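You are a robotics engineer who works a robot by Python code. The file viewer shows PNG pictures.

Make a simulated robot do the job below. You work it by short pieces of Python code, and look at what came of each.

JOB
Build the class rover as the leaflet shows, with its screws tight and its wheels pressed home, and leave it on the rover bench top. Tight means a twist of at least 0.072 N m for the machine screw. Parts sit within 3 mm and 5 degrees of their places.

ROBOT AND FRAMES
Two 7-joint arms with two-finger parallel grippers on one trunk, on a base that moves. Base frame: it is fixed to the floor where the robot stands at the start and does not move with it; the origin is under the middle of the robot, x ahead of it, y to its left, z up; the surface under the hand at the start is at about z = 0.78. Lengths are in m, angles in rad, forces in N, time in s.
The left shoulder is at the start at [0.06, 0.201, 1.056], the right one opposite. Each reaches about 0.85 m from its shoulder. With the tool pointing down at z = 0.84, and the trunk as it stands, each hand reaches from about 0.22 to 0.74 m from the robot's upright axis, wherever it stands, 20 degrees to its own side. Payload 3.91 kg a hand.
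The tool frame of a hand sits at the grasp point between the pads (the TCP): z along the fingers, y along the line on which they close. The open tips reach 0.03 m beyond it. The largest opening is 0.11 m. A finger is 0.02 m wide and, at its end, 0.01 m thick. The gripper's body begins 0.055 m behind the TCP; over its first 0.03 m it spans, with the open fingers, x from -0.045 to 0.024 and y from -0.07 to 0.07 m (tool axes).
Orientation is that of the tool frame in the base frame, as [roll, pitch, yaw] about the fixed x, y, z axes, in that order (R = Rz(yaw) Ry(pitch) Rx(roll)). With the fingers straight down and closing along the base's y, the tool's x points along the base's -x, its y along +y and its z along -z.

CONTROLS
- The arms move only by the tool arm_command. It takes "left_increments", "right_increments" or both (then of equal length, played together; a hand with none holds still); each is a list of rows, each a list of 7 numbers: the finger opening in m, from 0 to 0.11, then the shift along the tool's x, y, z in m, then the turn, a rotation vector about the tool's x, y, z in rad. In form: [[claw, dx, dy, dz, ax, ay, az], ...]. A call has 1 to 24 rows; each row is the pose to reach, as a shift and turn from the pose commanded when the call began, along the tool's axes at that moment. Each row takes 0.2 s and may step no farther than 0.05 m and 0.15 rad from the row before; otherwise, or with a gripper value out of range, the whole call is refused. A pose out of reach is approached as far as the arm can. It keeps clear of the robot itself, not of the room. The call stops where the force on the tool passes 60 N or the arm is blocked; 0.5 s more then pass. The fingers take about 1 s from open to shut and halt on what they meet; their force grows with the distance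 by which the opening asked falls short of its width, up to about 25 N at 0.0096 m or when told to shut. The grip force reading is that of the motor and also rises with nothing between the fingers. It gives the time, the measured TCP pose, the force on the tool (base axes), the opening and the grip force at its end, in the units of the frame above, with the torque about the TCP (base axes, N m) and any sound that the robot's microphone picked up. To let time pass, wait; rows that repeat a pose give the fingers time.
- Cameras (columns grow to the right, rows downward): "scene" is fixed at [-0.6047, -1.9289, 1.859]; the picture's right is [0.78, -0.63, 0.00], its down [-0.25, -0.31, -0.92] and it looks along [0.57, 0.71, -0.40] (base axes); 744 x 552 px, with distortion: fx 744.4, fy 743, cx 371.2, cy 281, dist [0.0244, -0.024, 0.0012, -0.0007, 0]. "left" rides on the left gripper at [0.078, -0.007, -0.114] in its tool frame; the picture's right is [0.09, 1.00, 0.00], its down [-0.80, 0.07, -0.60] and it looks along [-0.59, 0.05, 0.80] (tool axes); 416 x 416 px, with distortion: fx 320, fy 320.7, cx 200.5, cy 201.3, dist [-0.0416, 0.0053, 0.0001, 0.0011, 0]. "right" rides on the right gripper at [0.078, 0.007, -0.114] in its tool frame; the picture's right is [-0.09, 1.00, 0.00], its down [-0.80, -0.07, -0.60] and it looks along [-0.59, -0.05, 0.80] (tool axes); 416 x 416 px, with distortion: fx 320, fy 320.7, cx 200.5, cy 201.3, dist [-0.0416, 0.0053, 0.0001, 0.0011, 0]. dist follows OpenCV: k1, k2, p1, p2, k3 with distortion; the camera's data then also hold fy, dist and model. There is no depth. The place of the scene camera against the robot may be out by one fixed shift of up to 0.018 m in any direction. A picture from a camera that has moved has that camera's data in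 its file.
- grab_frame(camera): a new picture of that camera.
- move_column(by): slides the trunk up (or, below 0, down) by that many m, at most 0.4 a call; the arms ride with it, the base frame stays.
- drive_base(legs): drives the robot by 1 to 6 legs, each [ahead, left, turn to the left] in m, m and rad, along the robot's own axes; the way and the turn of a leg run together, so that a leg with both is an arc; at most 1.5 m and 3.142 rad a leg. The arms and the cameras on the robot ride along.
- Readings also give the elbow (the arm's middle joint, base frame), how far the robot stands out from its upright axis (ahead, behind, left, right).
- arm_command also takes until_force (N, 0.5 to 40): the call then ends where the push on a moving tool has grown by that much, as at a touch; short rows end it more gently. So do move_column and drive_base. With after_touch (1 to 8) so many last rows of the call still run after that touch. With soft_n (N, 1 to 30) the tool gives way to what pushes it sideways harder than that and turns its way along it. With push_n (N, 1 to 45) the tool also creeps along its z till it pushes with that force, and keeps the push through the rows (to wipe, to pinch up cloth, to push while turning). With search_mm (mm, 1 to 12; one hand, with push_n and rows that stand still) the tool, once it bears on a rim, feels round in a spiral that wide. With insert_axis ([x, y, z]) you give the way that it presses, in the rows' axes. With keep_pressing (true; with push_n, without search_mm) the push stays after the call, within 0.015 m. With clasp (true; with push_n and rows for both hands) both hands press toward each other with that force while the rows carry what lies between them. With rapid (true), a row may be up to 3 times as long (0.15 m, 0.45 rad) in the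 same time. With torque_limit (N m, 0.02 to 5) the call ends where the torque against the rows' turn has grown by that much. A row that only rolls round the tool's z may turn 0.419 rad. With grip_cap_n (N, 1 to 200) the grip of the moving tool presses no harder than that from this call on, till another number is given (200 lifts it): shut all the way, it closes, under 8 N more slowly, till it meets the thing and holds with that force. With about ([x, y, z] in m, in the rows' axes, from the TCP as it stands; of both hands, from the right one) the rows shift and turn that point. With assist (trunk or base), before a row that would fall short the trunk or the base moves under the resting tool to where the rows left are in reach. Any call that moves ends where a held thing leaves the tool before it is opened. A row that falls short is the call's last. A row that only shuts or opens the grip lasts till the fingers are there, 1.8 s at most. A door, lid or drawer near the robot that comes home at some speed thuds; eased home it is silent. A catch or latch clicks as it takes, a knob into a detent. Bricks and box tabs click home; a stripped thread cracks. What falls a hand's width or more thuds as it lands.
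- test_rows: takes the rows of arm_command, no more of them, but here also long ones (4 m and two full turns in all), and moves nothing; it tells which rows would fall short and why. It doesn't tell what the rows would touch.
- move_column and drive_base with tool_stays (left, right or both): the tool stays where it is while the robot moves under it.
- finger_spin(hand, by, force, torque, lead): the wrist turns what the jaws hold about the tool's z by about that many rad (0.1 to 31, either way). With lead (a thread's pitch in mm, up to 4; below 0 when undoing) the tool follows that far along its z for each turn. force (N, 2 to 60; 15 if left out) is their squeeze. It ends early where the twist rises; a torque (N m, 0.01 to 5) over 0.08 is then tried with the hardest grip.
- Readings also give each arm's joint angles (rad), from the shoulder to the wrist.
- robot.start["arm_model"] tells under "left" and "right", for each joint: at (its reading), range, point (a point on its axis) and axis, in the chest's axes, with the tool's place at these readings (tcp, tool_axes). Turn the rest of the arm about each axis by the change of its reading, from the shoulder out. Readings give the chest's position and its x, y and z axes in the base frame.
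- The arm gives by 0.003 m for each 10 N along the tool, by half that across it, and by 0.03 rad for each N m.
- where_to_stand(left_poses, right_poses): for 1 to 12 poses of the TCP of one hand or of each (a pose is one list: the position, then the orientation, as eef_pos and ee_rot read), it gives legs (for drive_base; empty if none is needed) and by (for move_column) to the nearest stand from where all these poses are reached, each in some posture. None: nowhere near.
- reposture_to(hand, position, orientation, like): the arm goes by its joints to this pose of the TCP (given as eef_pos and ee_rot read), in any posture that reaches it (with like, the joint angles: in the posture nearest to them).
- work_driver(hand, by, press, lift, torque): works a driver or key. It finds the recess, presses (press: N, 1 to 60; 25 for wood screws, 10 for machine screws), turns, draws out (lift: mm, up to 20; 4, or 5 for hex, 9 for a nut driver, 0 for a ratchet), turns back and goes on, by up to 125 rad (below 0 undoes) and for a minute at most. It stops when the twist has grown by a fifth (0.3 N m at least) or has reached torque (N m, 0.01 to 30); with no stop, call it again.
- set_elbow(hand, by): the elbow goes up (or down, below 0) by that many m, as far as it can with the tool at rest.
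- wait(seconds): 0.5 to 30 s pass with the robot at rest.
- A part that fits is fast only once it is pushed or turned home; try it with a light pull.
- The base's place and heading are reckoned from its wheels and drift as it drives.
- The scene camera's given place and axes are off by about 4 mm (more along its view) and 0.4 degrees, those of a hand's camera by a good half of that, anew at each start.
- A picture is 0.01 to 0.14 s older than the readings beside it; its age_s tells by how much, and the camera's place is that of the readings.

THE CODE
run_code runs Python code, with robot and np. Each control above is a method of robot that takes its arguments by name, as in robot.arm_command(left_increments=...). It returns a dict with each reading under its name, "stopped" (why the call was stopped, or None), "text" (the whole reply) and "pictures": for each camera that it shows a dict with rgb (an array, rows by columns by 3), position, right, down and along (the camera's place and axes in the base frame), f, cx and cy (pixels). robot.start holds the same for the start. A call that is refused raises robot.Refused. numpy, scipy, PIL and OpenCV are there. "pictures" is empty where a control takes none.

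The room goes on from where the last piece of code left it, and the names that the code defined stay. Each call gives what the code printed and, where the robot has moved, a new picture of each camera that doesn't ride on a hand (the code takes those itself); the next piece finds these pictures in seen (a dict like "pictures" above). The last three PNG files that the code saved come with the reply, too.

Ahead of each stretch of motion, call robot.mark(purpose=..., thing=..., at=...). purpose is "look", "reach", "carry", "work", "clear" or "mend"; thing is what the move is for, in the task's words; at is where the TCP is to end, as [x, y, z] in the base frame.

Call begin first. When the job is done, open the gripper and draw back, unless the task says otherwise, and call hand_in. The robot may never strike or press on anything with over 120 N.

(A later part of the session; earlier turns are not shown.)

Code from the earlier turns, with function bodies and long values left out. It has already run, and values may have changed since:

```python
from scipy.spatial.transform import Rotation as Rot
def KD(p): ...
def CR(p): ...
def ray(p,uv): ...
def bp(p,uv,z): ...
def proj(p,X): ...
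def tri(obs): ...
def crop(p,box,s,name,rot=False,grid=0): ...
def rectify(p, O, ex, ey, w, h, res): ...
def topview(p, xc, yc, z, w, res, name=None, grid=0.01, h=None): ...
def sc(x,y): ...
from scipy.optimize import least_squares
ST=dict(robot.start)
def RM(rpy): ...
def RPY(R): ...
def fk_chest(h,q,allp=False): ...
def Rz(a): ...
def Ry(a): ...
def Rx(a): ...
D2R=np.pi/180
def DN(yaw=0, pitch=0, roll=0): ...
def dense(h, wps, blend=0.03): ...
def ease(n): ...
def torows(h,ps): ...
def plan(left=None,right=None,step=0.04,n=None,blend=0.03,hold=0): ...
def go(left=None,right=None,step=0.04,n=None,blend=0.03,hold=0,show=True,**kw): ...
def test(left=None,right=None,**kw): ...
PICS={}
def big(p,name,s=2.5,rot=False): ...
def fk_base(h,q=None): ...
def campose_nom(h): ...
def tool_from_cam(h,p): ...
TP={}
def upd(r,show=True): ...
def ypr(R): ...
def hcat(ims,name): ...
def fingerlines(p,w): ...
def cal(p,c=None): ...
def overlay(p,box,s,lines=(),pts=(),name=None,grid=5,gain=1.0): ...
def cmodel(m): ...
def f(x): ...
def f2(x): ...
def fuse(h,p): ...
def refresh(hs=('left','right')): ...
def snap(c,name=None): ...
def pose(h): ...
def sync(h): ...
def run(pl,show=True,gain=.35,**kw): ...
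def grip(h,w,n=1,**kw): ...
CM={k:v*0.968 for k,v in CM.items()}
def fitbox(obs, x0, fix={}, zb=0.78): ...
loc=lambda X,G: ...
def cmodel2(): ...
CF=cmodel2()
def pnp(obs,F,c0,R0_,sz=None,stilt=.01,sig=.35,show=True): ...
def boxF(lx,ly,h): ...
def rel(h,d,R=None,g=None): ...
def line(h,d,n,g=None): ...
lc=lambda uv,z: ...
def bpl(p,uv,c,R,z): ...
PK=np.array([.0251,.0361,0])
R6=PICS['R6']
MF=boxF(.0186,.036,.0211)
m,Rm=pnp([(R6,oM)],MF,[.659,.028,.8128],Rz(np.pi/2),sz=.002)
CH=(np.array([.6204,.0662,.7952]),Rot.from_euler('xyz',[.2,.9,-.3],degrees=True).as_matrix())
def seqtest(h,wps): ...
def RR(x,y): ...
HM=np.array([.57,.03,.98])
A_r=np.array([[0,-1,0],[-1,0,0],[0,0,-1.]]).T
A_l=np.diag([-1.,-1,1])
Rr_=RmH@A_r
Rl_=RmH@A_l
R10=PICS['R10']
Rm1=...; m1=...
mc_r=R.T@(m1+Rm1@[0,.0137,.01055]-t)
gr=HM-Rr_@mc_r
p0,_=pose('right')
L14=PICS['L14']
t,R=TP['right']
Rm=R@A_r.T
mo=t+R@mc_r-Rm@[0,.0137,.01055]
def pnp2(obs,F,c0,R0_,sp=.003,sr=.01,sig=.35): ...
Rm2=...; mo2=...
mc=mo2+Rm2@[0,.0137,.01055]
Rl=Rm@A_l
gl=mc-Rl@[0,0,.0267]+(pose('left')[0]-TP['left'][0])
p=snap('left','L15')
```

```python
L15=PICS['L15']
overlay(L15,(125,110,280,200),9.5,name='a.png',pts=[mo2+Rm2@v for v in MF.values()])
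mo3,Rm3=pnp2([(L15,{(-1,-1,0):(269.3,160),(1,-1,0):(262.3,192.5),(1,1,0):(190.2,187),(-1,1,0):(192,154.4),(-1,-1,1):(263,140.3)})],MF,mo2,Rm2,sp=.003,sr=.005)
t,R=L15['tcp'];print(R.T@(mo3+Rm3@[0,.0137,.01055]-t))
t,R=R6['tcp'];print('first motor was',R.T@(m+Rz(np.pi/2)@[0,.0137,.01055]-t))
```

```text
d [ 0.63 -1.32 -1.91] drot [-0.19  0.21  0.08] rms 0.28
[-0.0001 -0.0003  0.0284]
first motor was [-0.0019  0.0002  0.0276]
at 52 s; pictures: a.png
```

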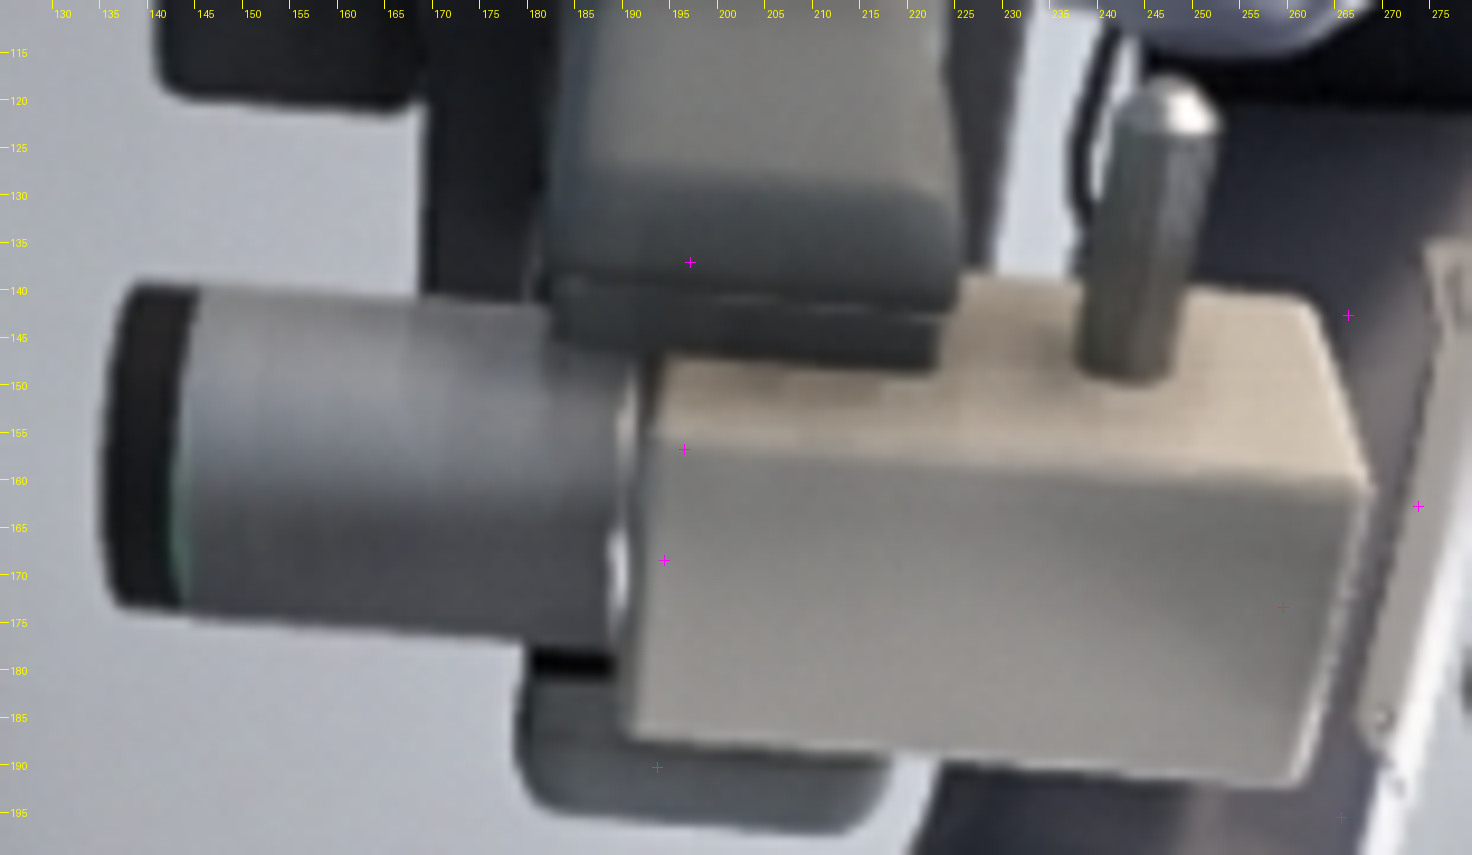

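```python
p0,Q=pose('left'); p1=p0+Q@[0,0,.0015]
run({'left':[(p1,Q,.084),(p1,Q,.045)]})
assert .058<ST['left_grip_width']<.066
grip('right',.04)
L16=snap('left','L16')
c,Rc_=CH
g=c+Rc_@PK+[0,0,.0375+.018]
gp=np.array([.580,-.378,.875])
robot.mark(purpose='carry',thing='second motor',at=g.tolist())
p0,_=pose('left');q0,_=pose('right')
wl=[(p0+[0,.04,0],),(g+[-.01,.02,.06],DN(-90.3)),(g,)]
wr=[(q0+[0,-.07,0],),(gp+[0,0,.05],DN(-9.5),.11),(gp,)]
test(left=wl,right=wr,step=.049,blend=.02)
```

```text
t 52.5 stopped: None
  left [0.5691 0.0539 0.9808] ypr [111.97 -67.81  89.88] F [0.1, 1.0, 0.4] M [0.02, 0.01, -0.03] w 0.0631 gf 25.3
  right [0.5696 0.0017 0.9798] ypr [-90.03 -89.81  -0.01] F [-0.3, 0.0, 0.1] M [-0.03, 0.02, 0.0] w 0.0179 gf 25.3
  err left [ 0.3 -0.5  1. ] [ 0.16 -0.07 -0.28]
t 53.3 stopped: None
  left [0.5692 0.0539 0.9809] ypr [116.27 -63.58  89.87] F [-0.5, 0.8, 0.3] M [-0.03, -0.01, -0.02] w 0.0628 gf 24.8
  right [0.5691 0.0017 0.9802] ypr [-90.11 -89.77  -0.07] F [0.2, 0.7, -1.1] M [0.01, -0.01, 0.0] w 0.0401 gf 0.0
  err right [-0.8 -0.9 -0.7] [-0.17  0.07 -0.09]
19 rows: every row is in reach
at 53 s; pictures: scene
```

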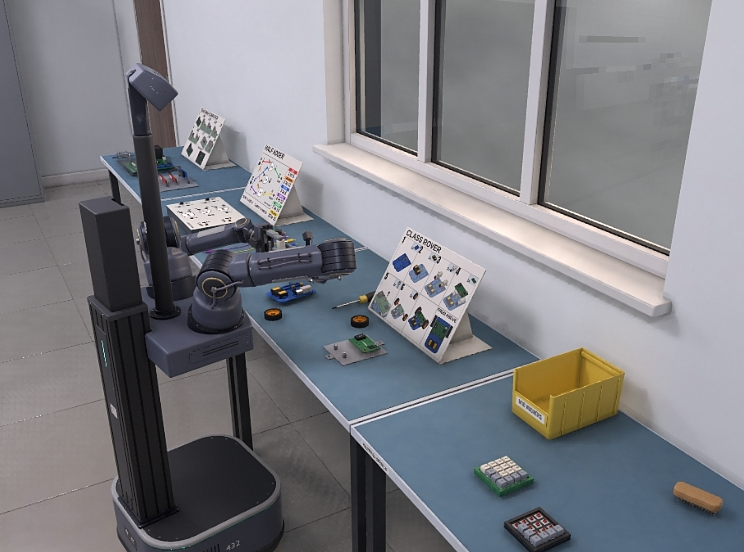

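```python
go(left=wl,right=wr,step=.049,blend=.02)
L17=snap('left','L17');R12=snap('right','R12')
big(R12,'r.png',3)
overlay(L17,(120,105,280,255),9,name='a.png',gain=1.4,pts=[c+Rc_@v for v in CF.values()])
print(ST['left_joint angles'],ST['right_joint angles'],ST['left_elbow'],ST['right_elbow'])
```

```text
t 58.1 stopped: None
  left [0.6443 0.1001 0.8508] ypr [-90.36   0.03   0.12] F [-0.5, -0.3, -0.2] M [-0.01, -0.02, 0.0] w 0.0628 gf 25.0
  right [ 0.5821 -0.3785  0.8755] ypr [-9.52 -0.18  0.18] F [-0.2, -0.4, 0.0] M [0.0, 0.02, 0.0] w 0.1077 gf 0.0
  err left [-1.4 -2.   0.3] [-0.03 -0.12 -0.06]
  err right [ 2.1 -0.5  0.5] [ 0.21  0.15 -0.02]
[0.082, 0.874, 0.419, 1.74, -0.906, 0.888, -0.661] [0.813, 0.529, 0.508, 1.855, -0.801, 0.85, 0.335] [0.4938, 0.2979, 1.2539] [0.3501, -0.4179, 1.2911]
at 58 s; pictures: scene, r.png, a.png
```

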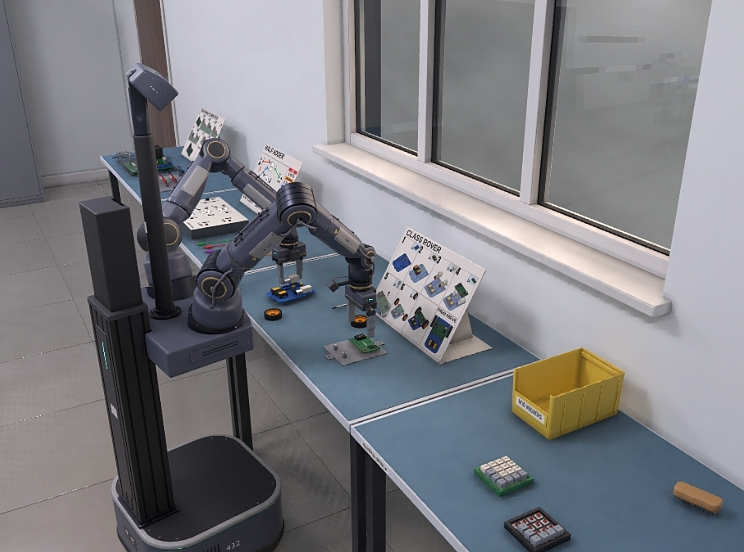

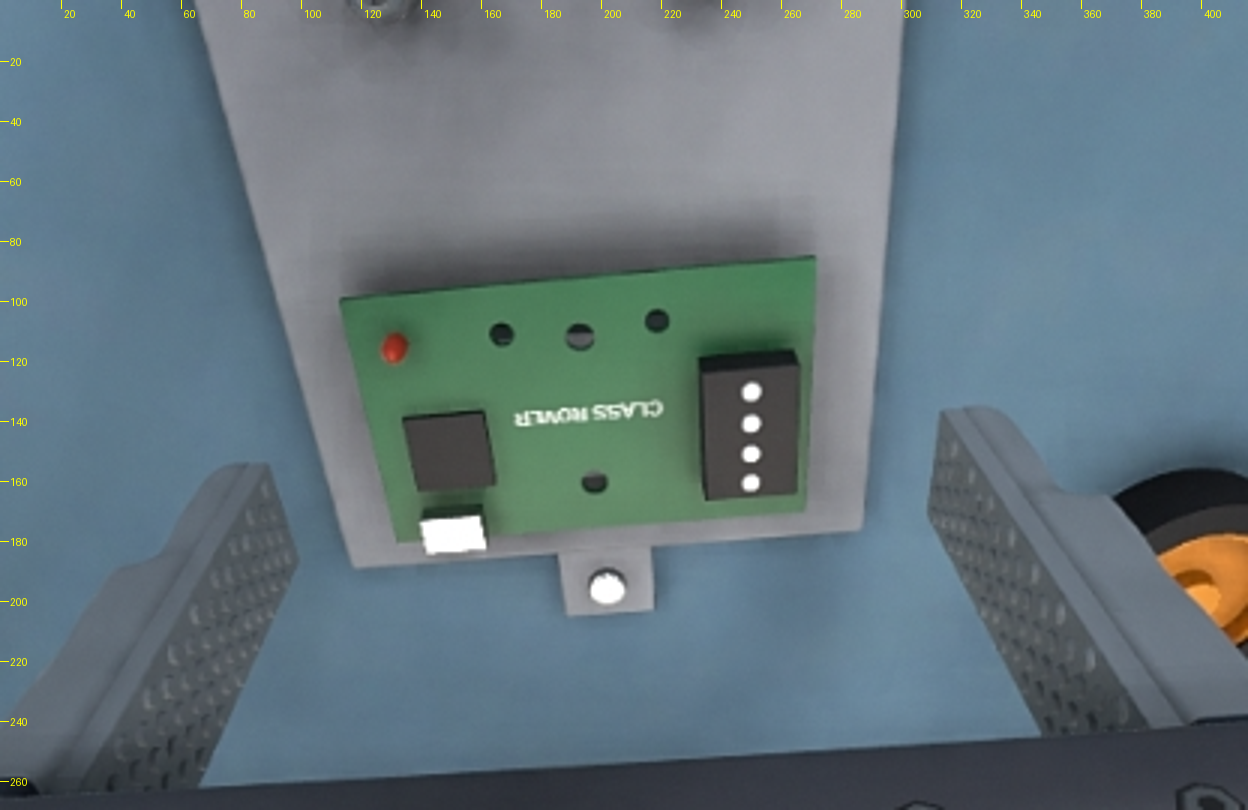

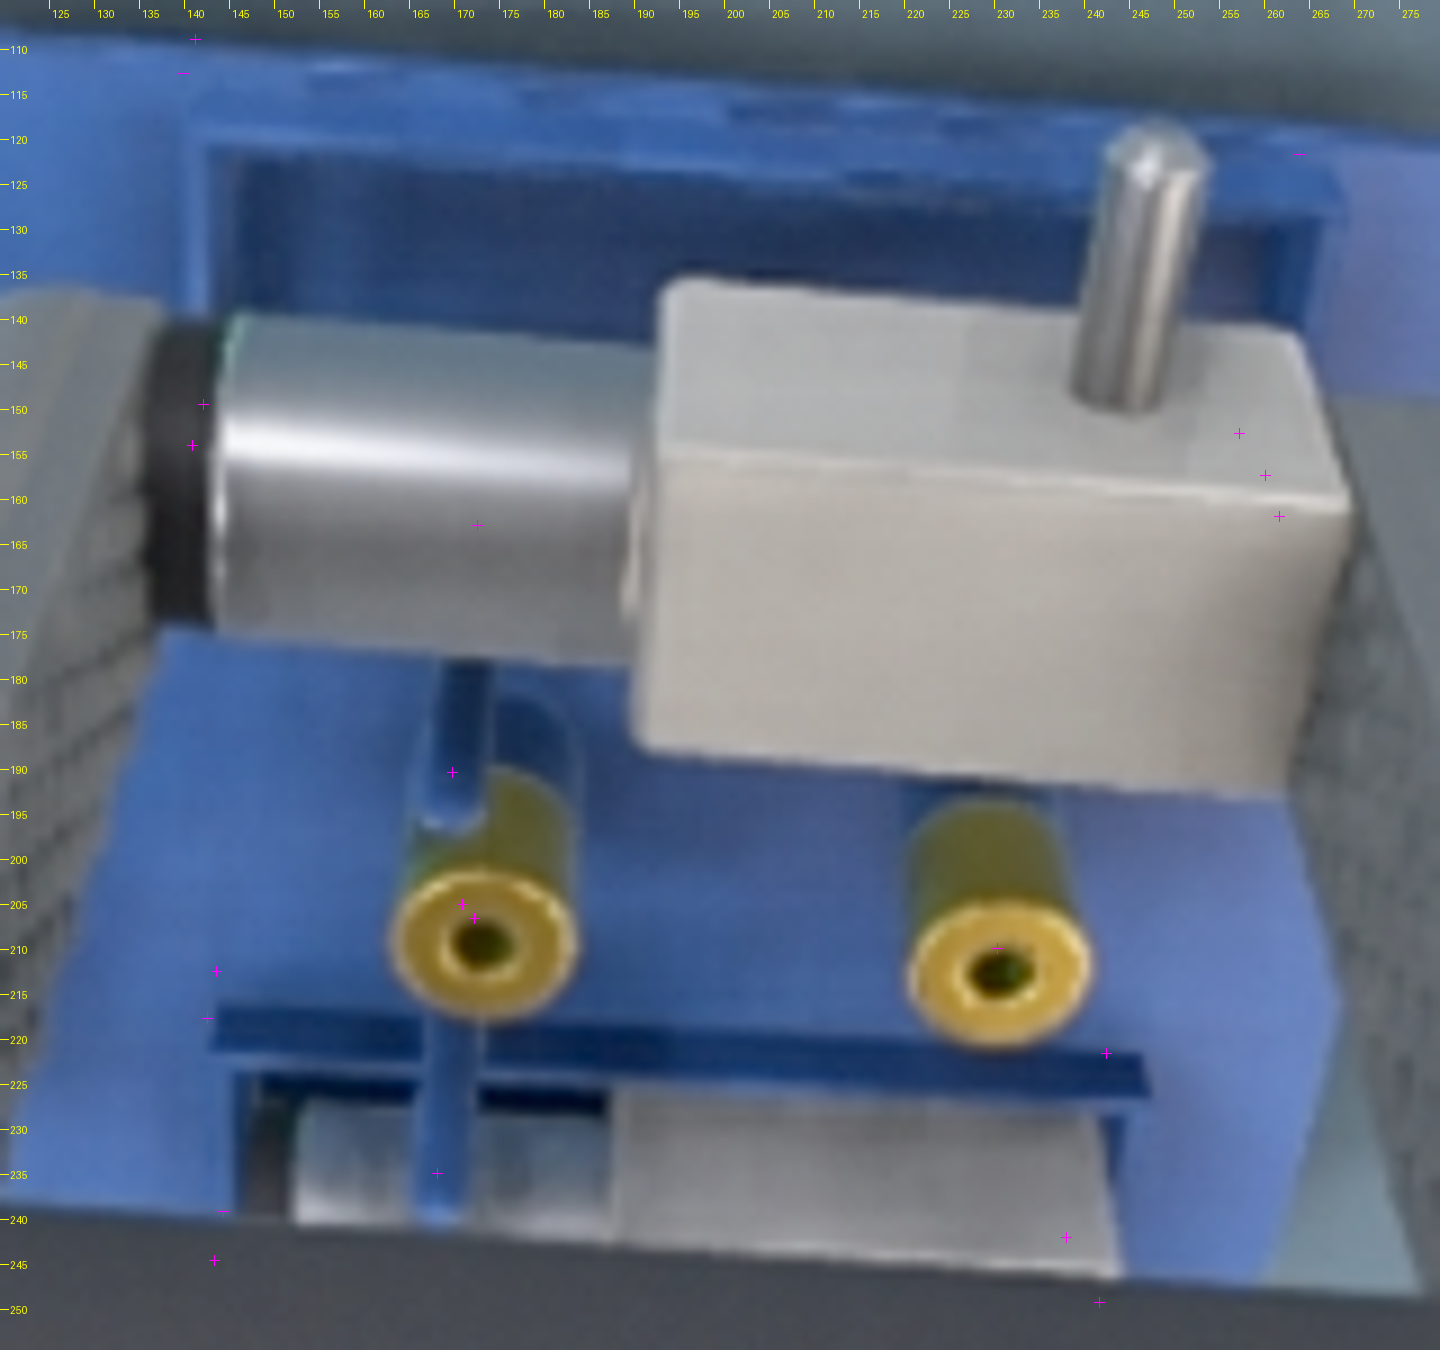

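```python
CF['xoRb']=np.array([.0604,-.0239,0]);CF['xoRti']=np.array([.0604,-.0239,CM['hw']]);CF['xoLto']=np.array([.0604,.0482,CM['hw']])
O17=dict(post1=(173.2,209.5),post2=(230.7,212.6),pbiR=(143.7,216),ptiR=(142.7,221.2),xoRb=(246.3,221.6),xoRti=(247.6,226.8),ptoL=(140,118.3),xoLto=(269.3,127),pintL=(169.6,194))
c,Rc_=pnp([(L17,O17)],CF,CH[0],CH[1],sz=.002,stilt=.005)
t,R=L17['tcp'];Rm=R@A_l.T
mo,Rm=pnp2([(L17,{(-1,-1,0):(270,160.6),(1,-1,0):(262.5,193.2),(1,1,0):(189.8,187.8),(-1,1,0):(192.3,154.3),(-1,-1,1):(263.8,141),(-1,1,1):(193.5,135)})],MF,t+R@[0,0,.027]-Rm@[0,.0137,.01055],Rm,sp=.003,sr=.005)
mc=mo+Rm@[0,.0137,.01055]; e=(mc-c)@Rc_; print(e*1000,np.round(Rot.from_matrix(Rc_.T@Rm@Rx(np.pi)).as_euler('xyz',degrees=True),2))
```

```text
pos [0.6206 0.0633 0.7951] rot [-0.18  1.05 -0.01] rms px 0.38 sd mm [0.08 0.23 0.31]
d [-0.44  0.46  0.01] drot [-0.13 -0.29  0.05] rms 0.26
[22.797  37.1763 29.1764] [  1.45   0.04 -90.3 ]
at 58 s; pictures: none, as the robot has not moved
```

```python
CH=(c,Rc_)
robot.mark(purpose='carry',thing='second motor',at=[0.6465,0.099,0.833])
p0,Q=pose('left'); Q=Rz(.2*D2R)@Q
pl={'left':[(p0+[.0021,-.0011,-d],Q,.045) for d in(.004,.008,.011,.0135,.016,.018,.020,.022,.024)]}
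run(pl,until_force=6)
p=snap('left','L18');overlay(p,(110,100,300,260),6,name='a.png',gain=1.4)
overlay(R12,(105,78,280,190),8.5,name='b.png')
```

```text
t 60.2 stopped: stopped in row 8 (left hand): the force on the tool changed by as much as was asked; the commanded pose now lies on the row's line, as far along as the tool got
  left [0.6467 0.1009 0.8342] ypr [-90.3    0.06  -0.03] F [-0.4, -1.0, -0.3] M [-0.02, 0.05, 0.0] w 0.0628 gf 25.0
  right [ 0.5822 -0.3786  0.8755] ypr [-9.52 -0.19  0.18] F [-0.4, -1.0, -0.4] M [-0.01, -0.03, 0.01] w 0.1077 gf 0.1
  > stopped in row 8 (left hand): the force on the tool changed by as much as was asked; the commanded pose now lies on the row's line, as far along as the tool got
  err left [-0.6  0.5  7.7] [-0.05  0.08 -0.18]
at 60 s; pictures: scene, a.png, b.png
```

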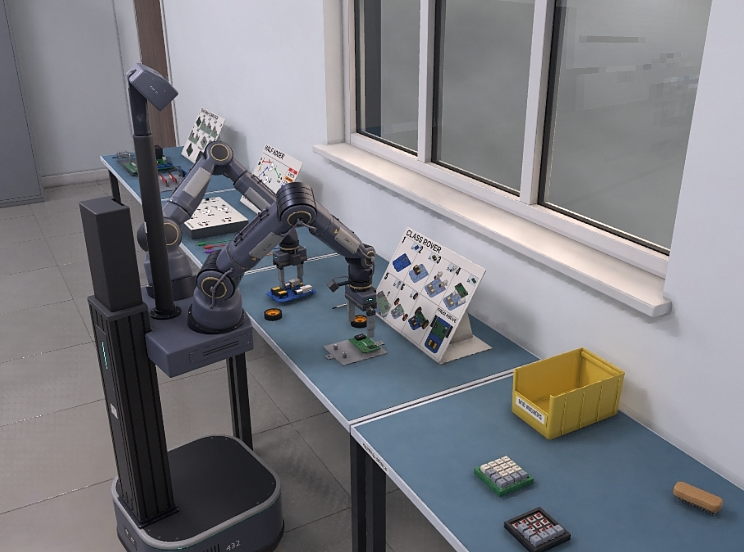

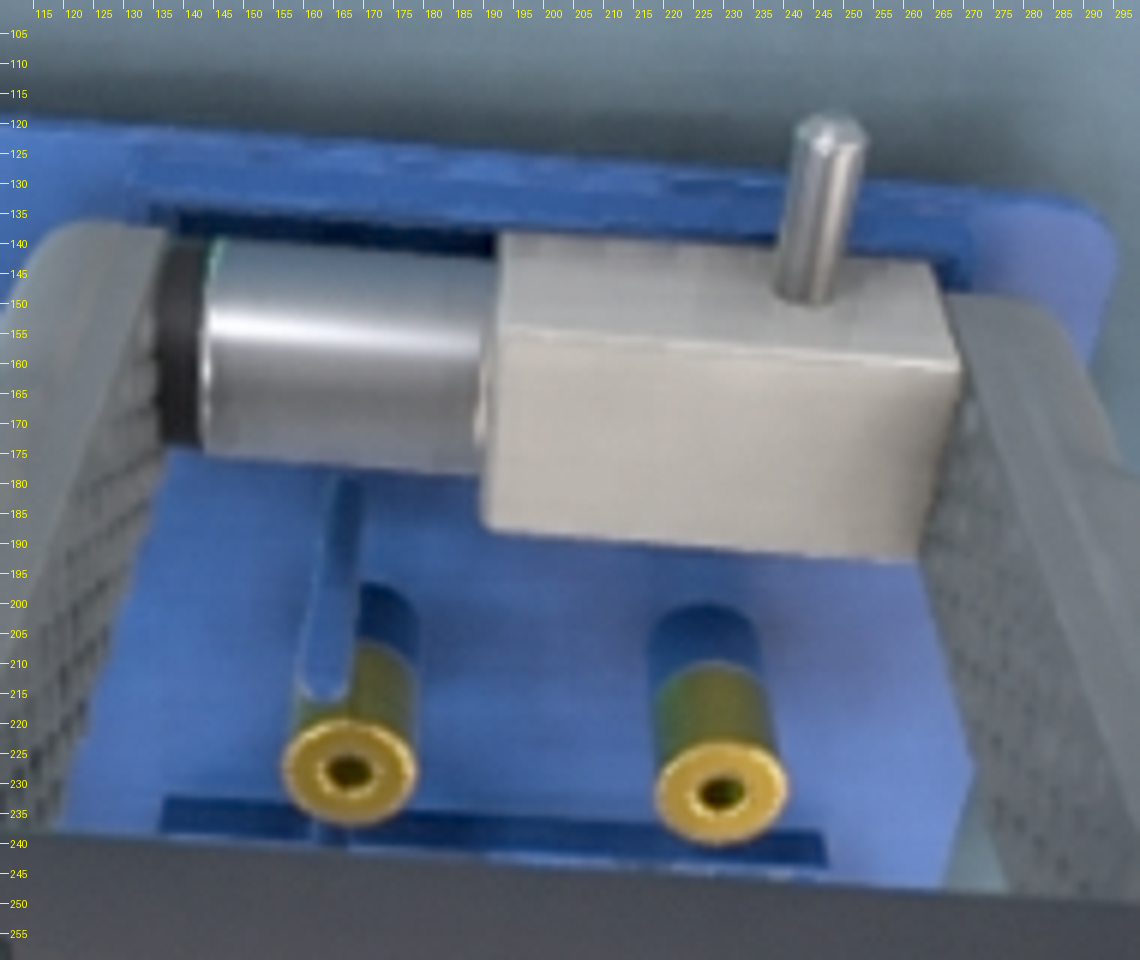

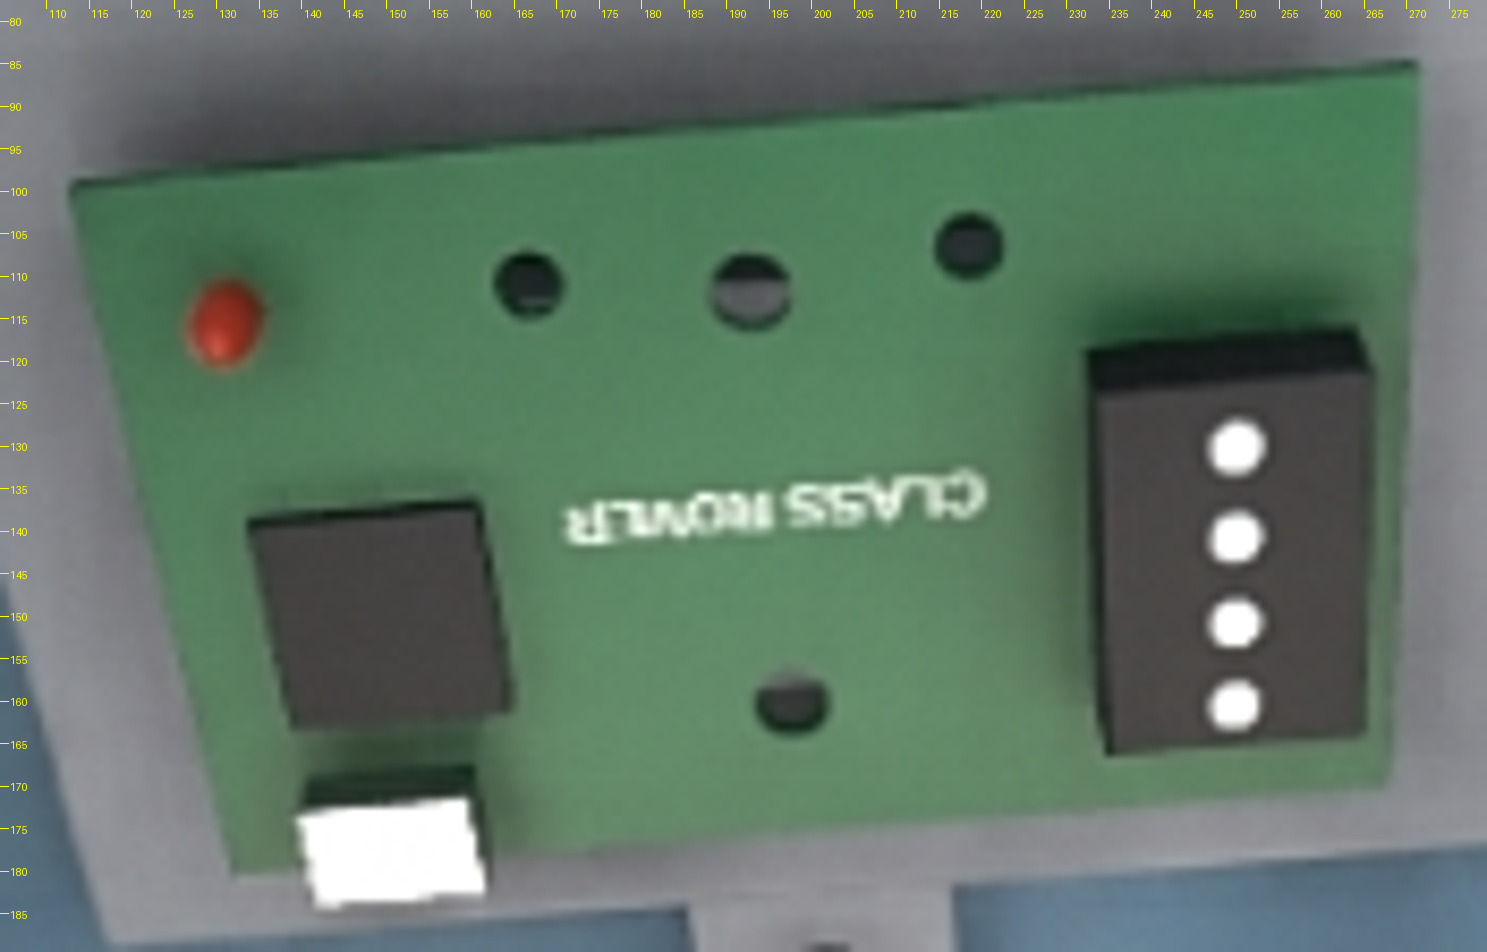

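```python
OP={'R12':dict(h1=(166.8,111.0),hc=(192.9,111.9),h2=(218.6,106.4),hb=(197.8,160.3),c1=(112.8,99.7),c2=(271.4,85.8),c3=(267.9,170.2),c4=(131.8,180.8)),
'R0':dict(h1=(164.7,192.9),hc=(176.1,194.8),h2=(187.4,194.4),hb=(175.3,213.8),c1=(142,185.5),c2=(210.3,189.7),c3=(206.8,221.2)),
'R1':dict(h1=(143.0,66.3),hc=(157.6,69.2),h2=(171.9,68.5),hb=(157.6,100.2),c1=(113.4,54.4),c2=(201.4,60.8),c3=(197.4,112.4))}
for k in['h1','hc','h2','hb','c1','c2','c3']: print(k,tri([(PICS[n],OP[n][k]) for n in OP]))
for z in(.793,.795):
    X={k:bp(R12,v,z) for k,v in OP['R12'].items()}
    a=np.arctan2(*(X['hb']-X['hc'])[1::-1]); print(z,a/D2R,X['hc'],{k:np.round(((v-X['hc'])@Rz(a))[:2]*1000,1).tolist() for k,v in X.items()})
overlay(PICS['L15'],(50,0,110,105),9,name='a.png')
```

```text
h1 (array([ 0.5706, -0.397 ,  0.7911]), array([0.0008, 0.0005, 0.0007]))
hc (array([ 0.5752, -0.3814,  0.7911]), array([0.0009, 0.0006, 0.0007]))
h2 (array([ 0.576 , -0.3653,  0.791 ]), array([0.0007, 0.0005, 0.0006]))
hb (array([ 0.6096, -0.3873,  0.7908]), array([0.0005, 0.0006, 0.0004]))
c1 (array([ 0.5551, -0.4267,  0.7914]), array([0.001 , 0.0006, 0.0008]))
c2 (array([ 0.5715, -0.332 ,  0.7902]), array([0.0011, 0.0004, 0.0008]))
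c3 (array([ 0.6296, -0.3418,  0.7896]), array([0.0011, 0.0009, 0.0007]))
0.793 -9.694247135989833 [ 0.5755 -0.3814  0.793 ] {'h1': [-2.0, -16.0], 'hc': [0.0, 0.0], 'h2': [-2.1, 16.0], 'hb': [34.0, -0.0], 'c1': [-11.9, -47.5], 'c2': [-12.0, 47.7], 'c3': [45.9, 47.7], 'c4': [46.3, -48.1]}
0.795 -9.694247135989896 [ 0.5747 -0.3812  0.795 ] {'h1': [-2.0, -15.8], 'hc': [0.0, 0.0], 'h2': [-2.1, 15.8], 'hb': [33.6, 0.0], 'c1': [-11.8, -47.0], 'c2': [-11.9, 47.2], 'c3': [45.4, 47.2], 'c4': [45.8, -47.6]}
at 60 s; pictures: a.png
```

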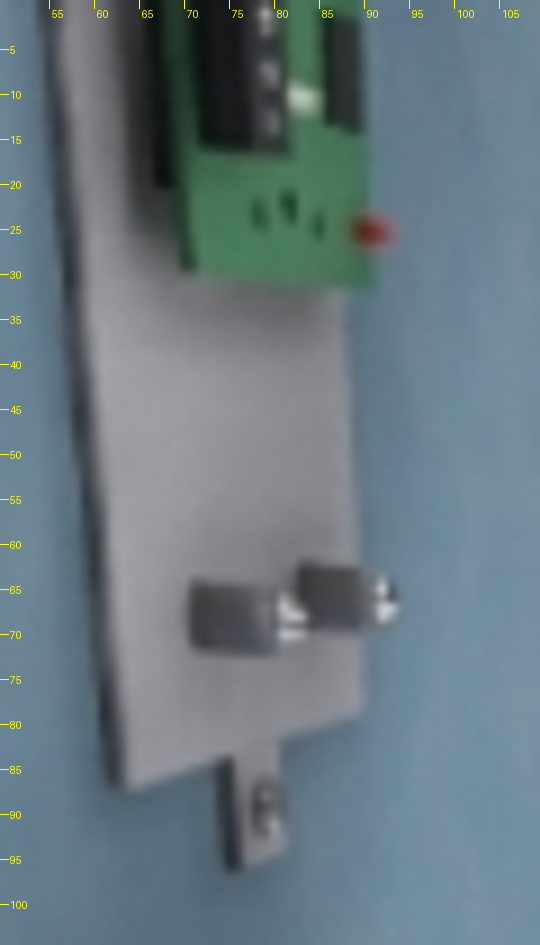

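```python
robot.mark(purpose='clear',thing='second motor',at=[0.647,0.1,0.88])
grip('left',.073,show=False)
p0,_=pose('left')
gp=np.array([.5925,-.3843,.8158])
robot.mark(purpose='reach',thing='circuit board',at=gp.tolist())
go(left=[(p0+[0,0,.04],),([.647,.215,.885],DN(-90,42),.085)],right=[(gp+[0,0,.035],DN(-9.7),.11),(gp,)],step=.045,blend=.015)
L19=snap('left','L19');R13=snap('right','R13')
big(R13,'r.png',3);big(L19,'l.png',3)
```

```text
t 63.6 stopped: None
  left [0.6476 0.2164 0.8844] ypr [-89.85  41.89  -0.09] F [0.4, -0.7, 0.3] M [0.01, 0.0, 0.01] w 0.0874 gf 0.0
  right [ 0.592  -0.3827  0.816 ] ypr [-9.54 -0.19  0.21] F [0.2, -1.0, 0.1] M [-0.03, -0.02, -0.01] w 0.1077 gf 0.0
  err left [ 0.6  1.4 -0.6] [0.11 0.09 0.15]
  err right [-0.5  1.6  0.2] [0.24 0.15 0.16]
at 64 s; pictures: scene, r.png, l.png
```

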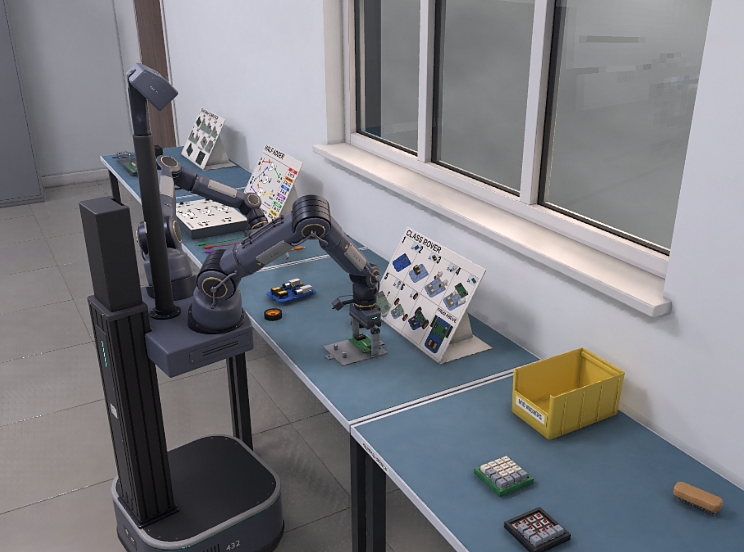

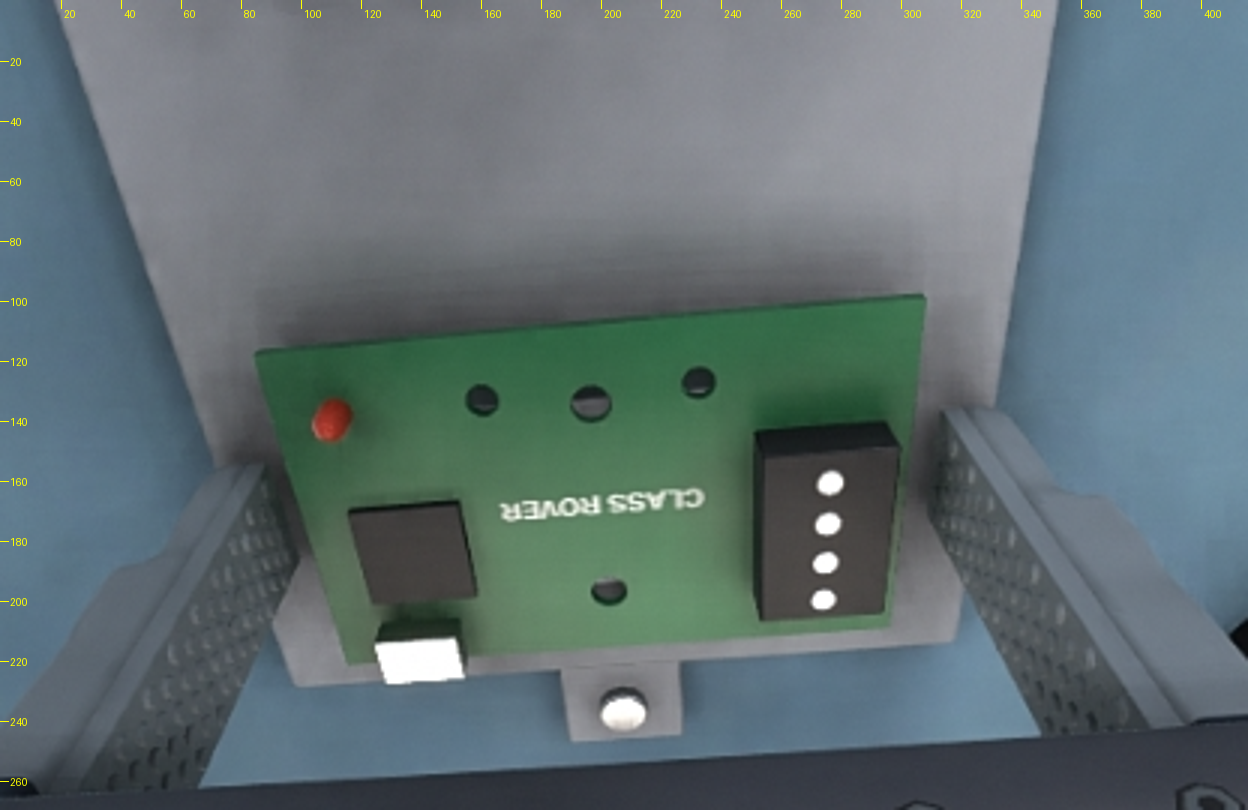

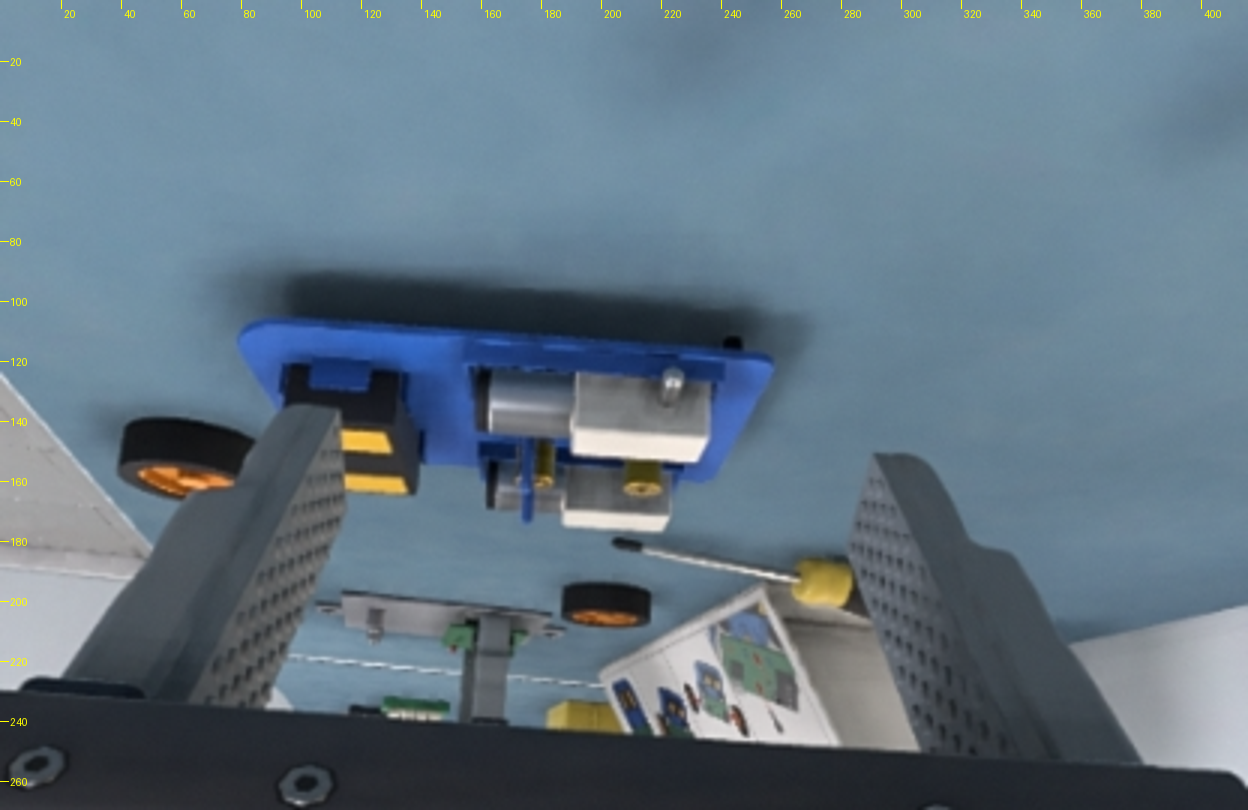

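```python
grip('right',.08)
assert .092<ST['right_grip_width']<.099
c=np.array([.6206,.0645,.7952]);Rc_=Rot.from_euler('xyz',[0,.95,-.15],degrees=True).as_matrix();CH=(c,Rc_)
g=c+Rc_@[.0097+.017,0,.0222+.0016+.024+.016]
robot.mark(purpose='carry',thing='circuit board',at=g.tolist())
p0,_=pose('right')
go(right=[(p0+[0,0,.07],),(g+[0,-.04,.035],Rc_@DN(0)),(g+[0,0,.02],),(g,)],step=.045,blend=.025)
L20=snap('left','L20');R14=snap('right','R14')
big(R14,'r.png',3.5);overlay(L20,(130,95,290,245),7,name='l.png')
```

```text
t 64.4 stopped: None
  left [0.6474 0.216  0.8841] ypr [-89.83  41.9   -0.16] F [0.1, -0.6, 0.2] M [-0.02, 0.01, 0.02] w 0.0843 gf 0.1
  right [ 0.592  -0.3836  0.8169] ypr [-9.5  -0.21  0.09] F [-0.6, -0.3, 1.8] M [-0.01, 0.06, 0.02] w 0.0949 gf 25.5
  err right [-0.4  0.2  1. ] [0.04 0.14 0.15]
t 68.4 stopped: None
  left [0.6469 0.2173 0.8843] ypr [-89.87  41.99  -0.14] F [-0.5, 0.4, 0.1] M [0.05, 0.0, -0.02] w 0.0843 gf 0.1
  right [0.6497 0.0644 0.8591] ypr [-0.35 -0.77  0.24] F [-0.3, -0.1, -0.3] M [-0.01, 0.0, -0.02] w 0.0948 gf 25.3
  err right [ 1.3 -0.1  0.5] [ 0.24 -0.18 -0.2 ]
at 68 s; pictures: scene, r.png, l.png
```

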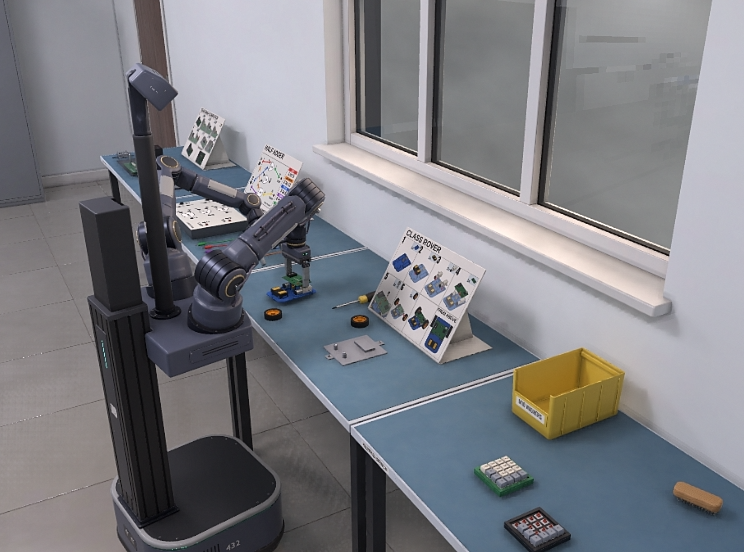

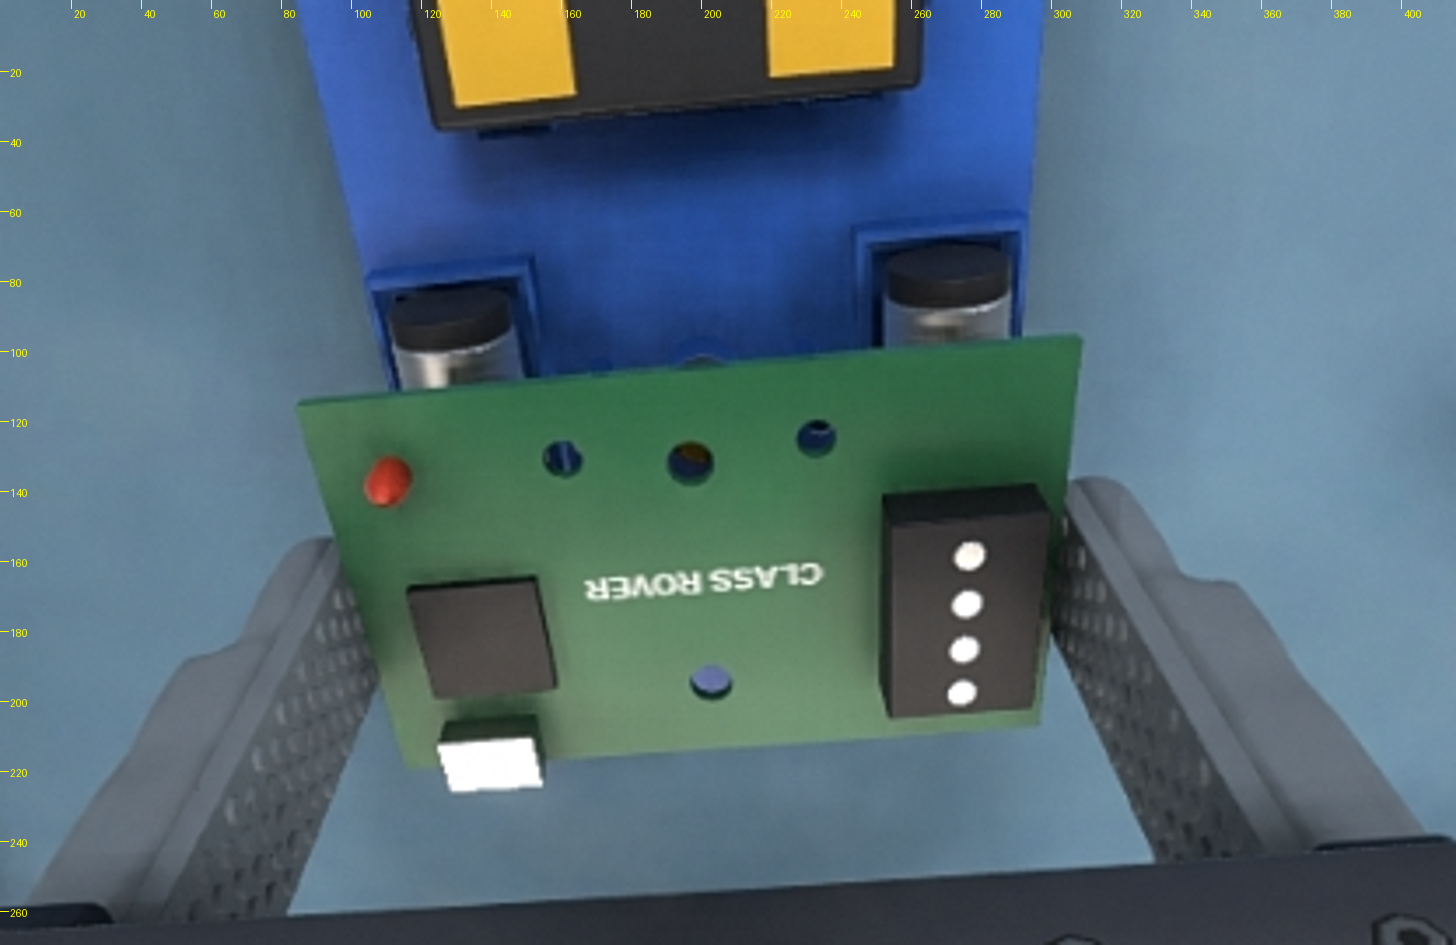

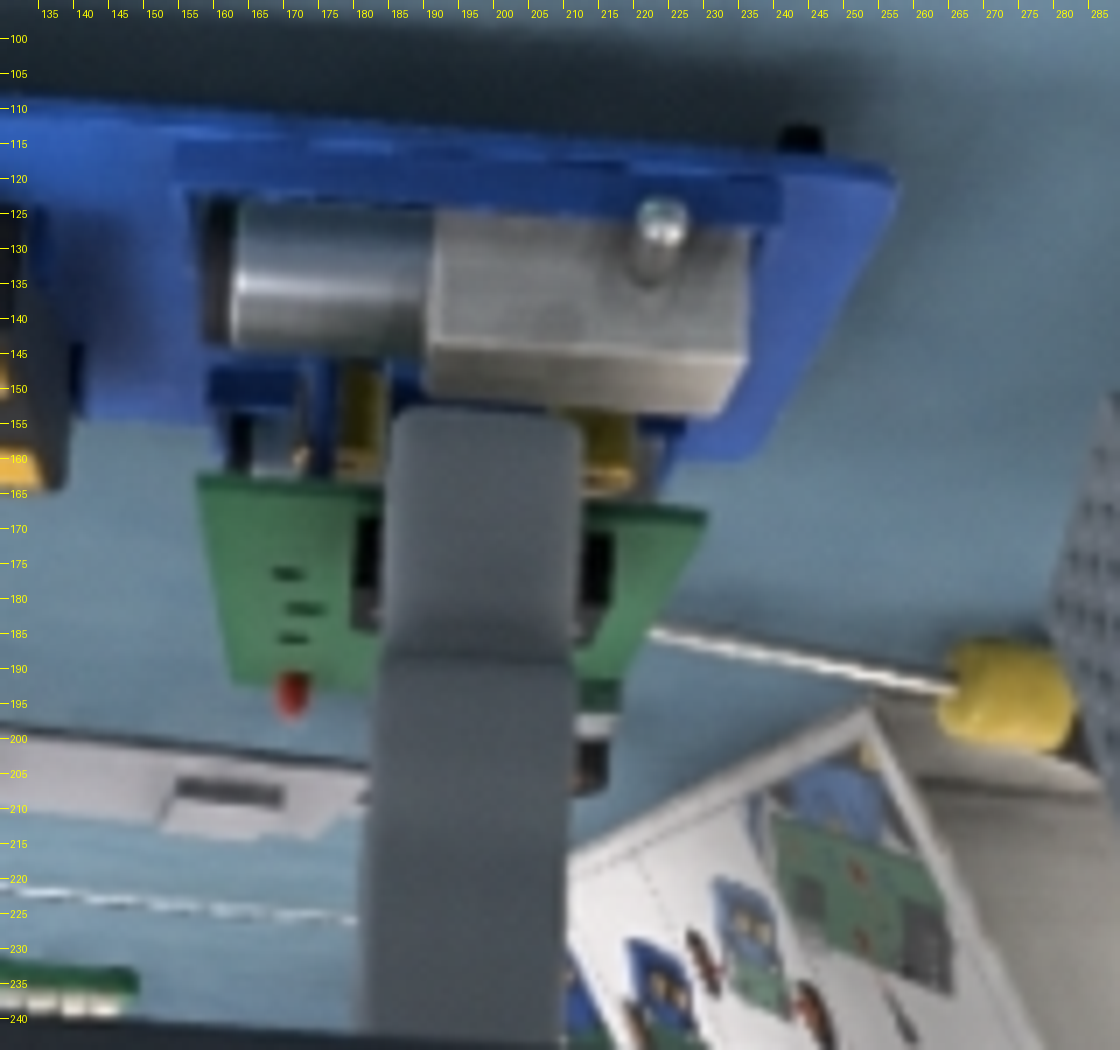

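```python
overlay(R14,(80,60,210,145),11,name='a.png',gain=1.4,pts=[c+Rc_@v for v in CF.values()])
overlay(R14,(185,50,315,145),11,name='b.png',gain=1.4,pts=[c+Rc_@v for v in CF.values()])
overlay(R14,(105,180,305,230),7,name='c.png',gain=1.0)
```

```text
at 68 s; pictures: a.png, b.png, c.png
```

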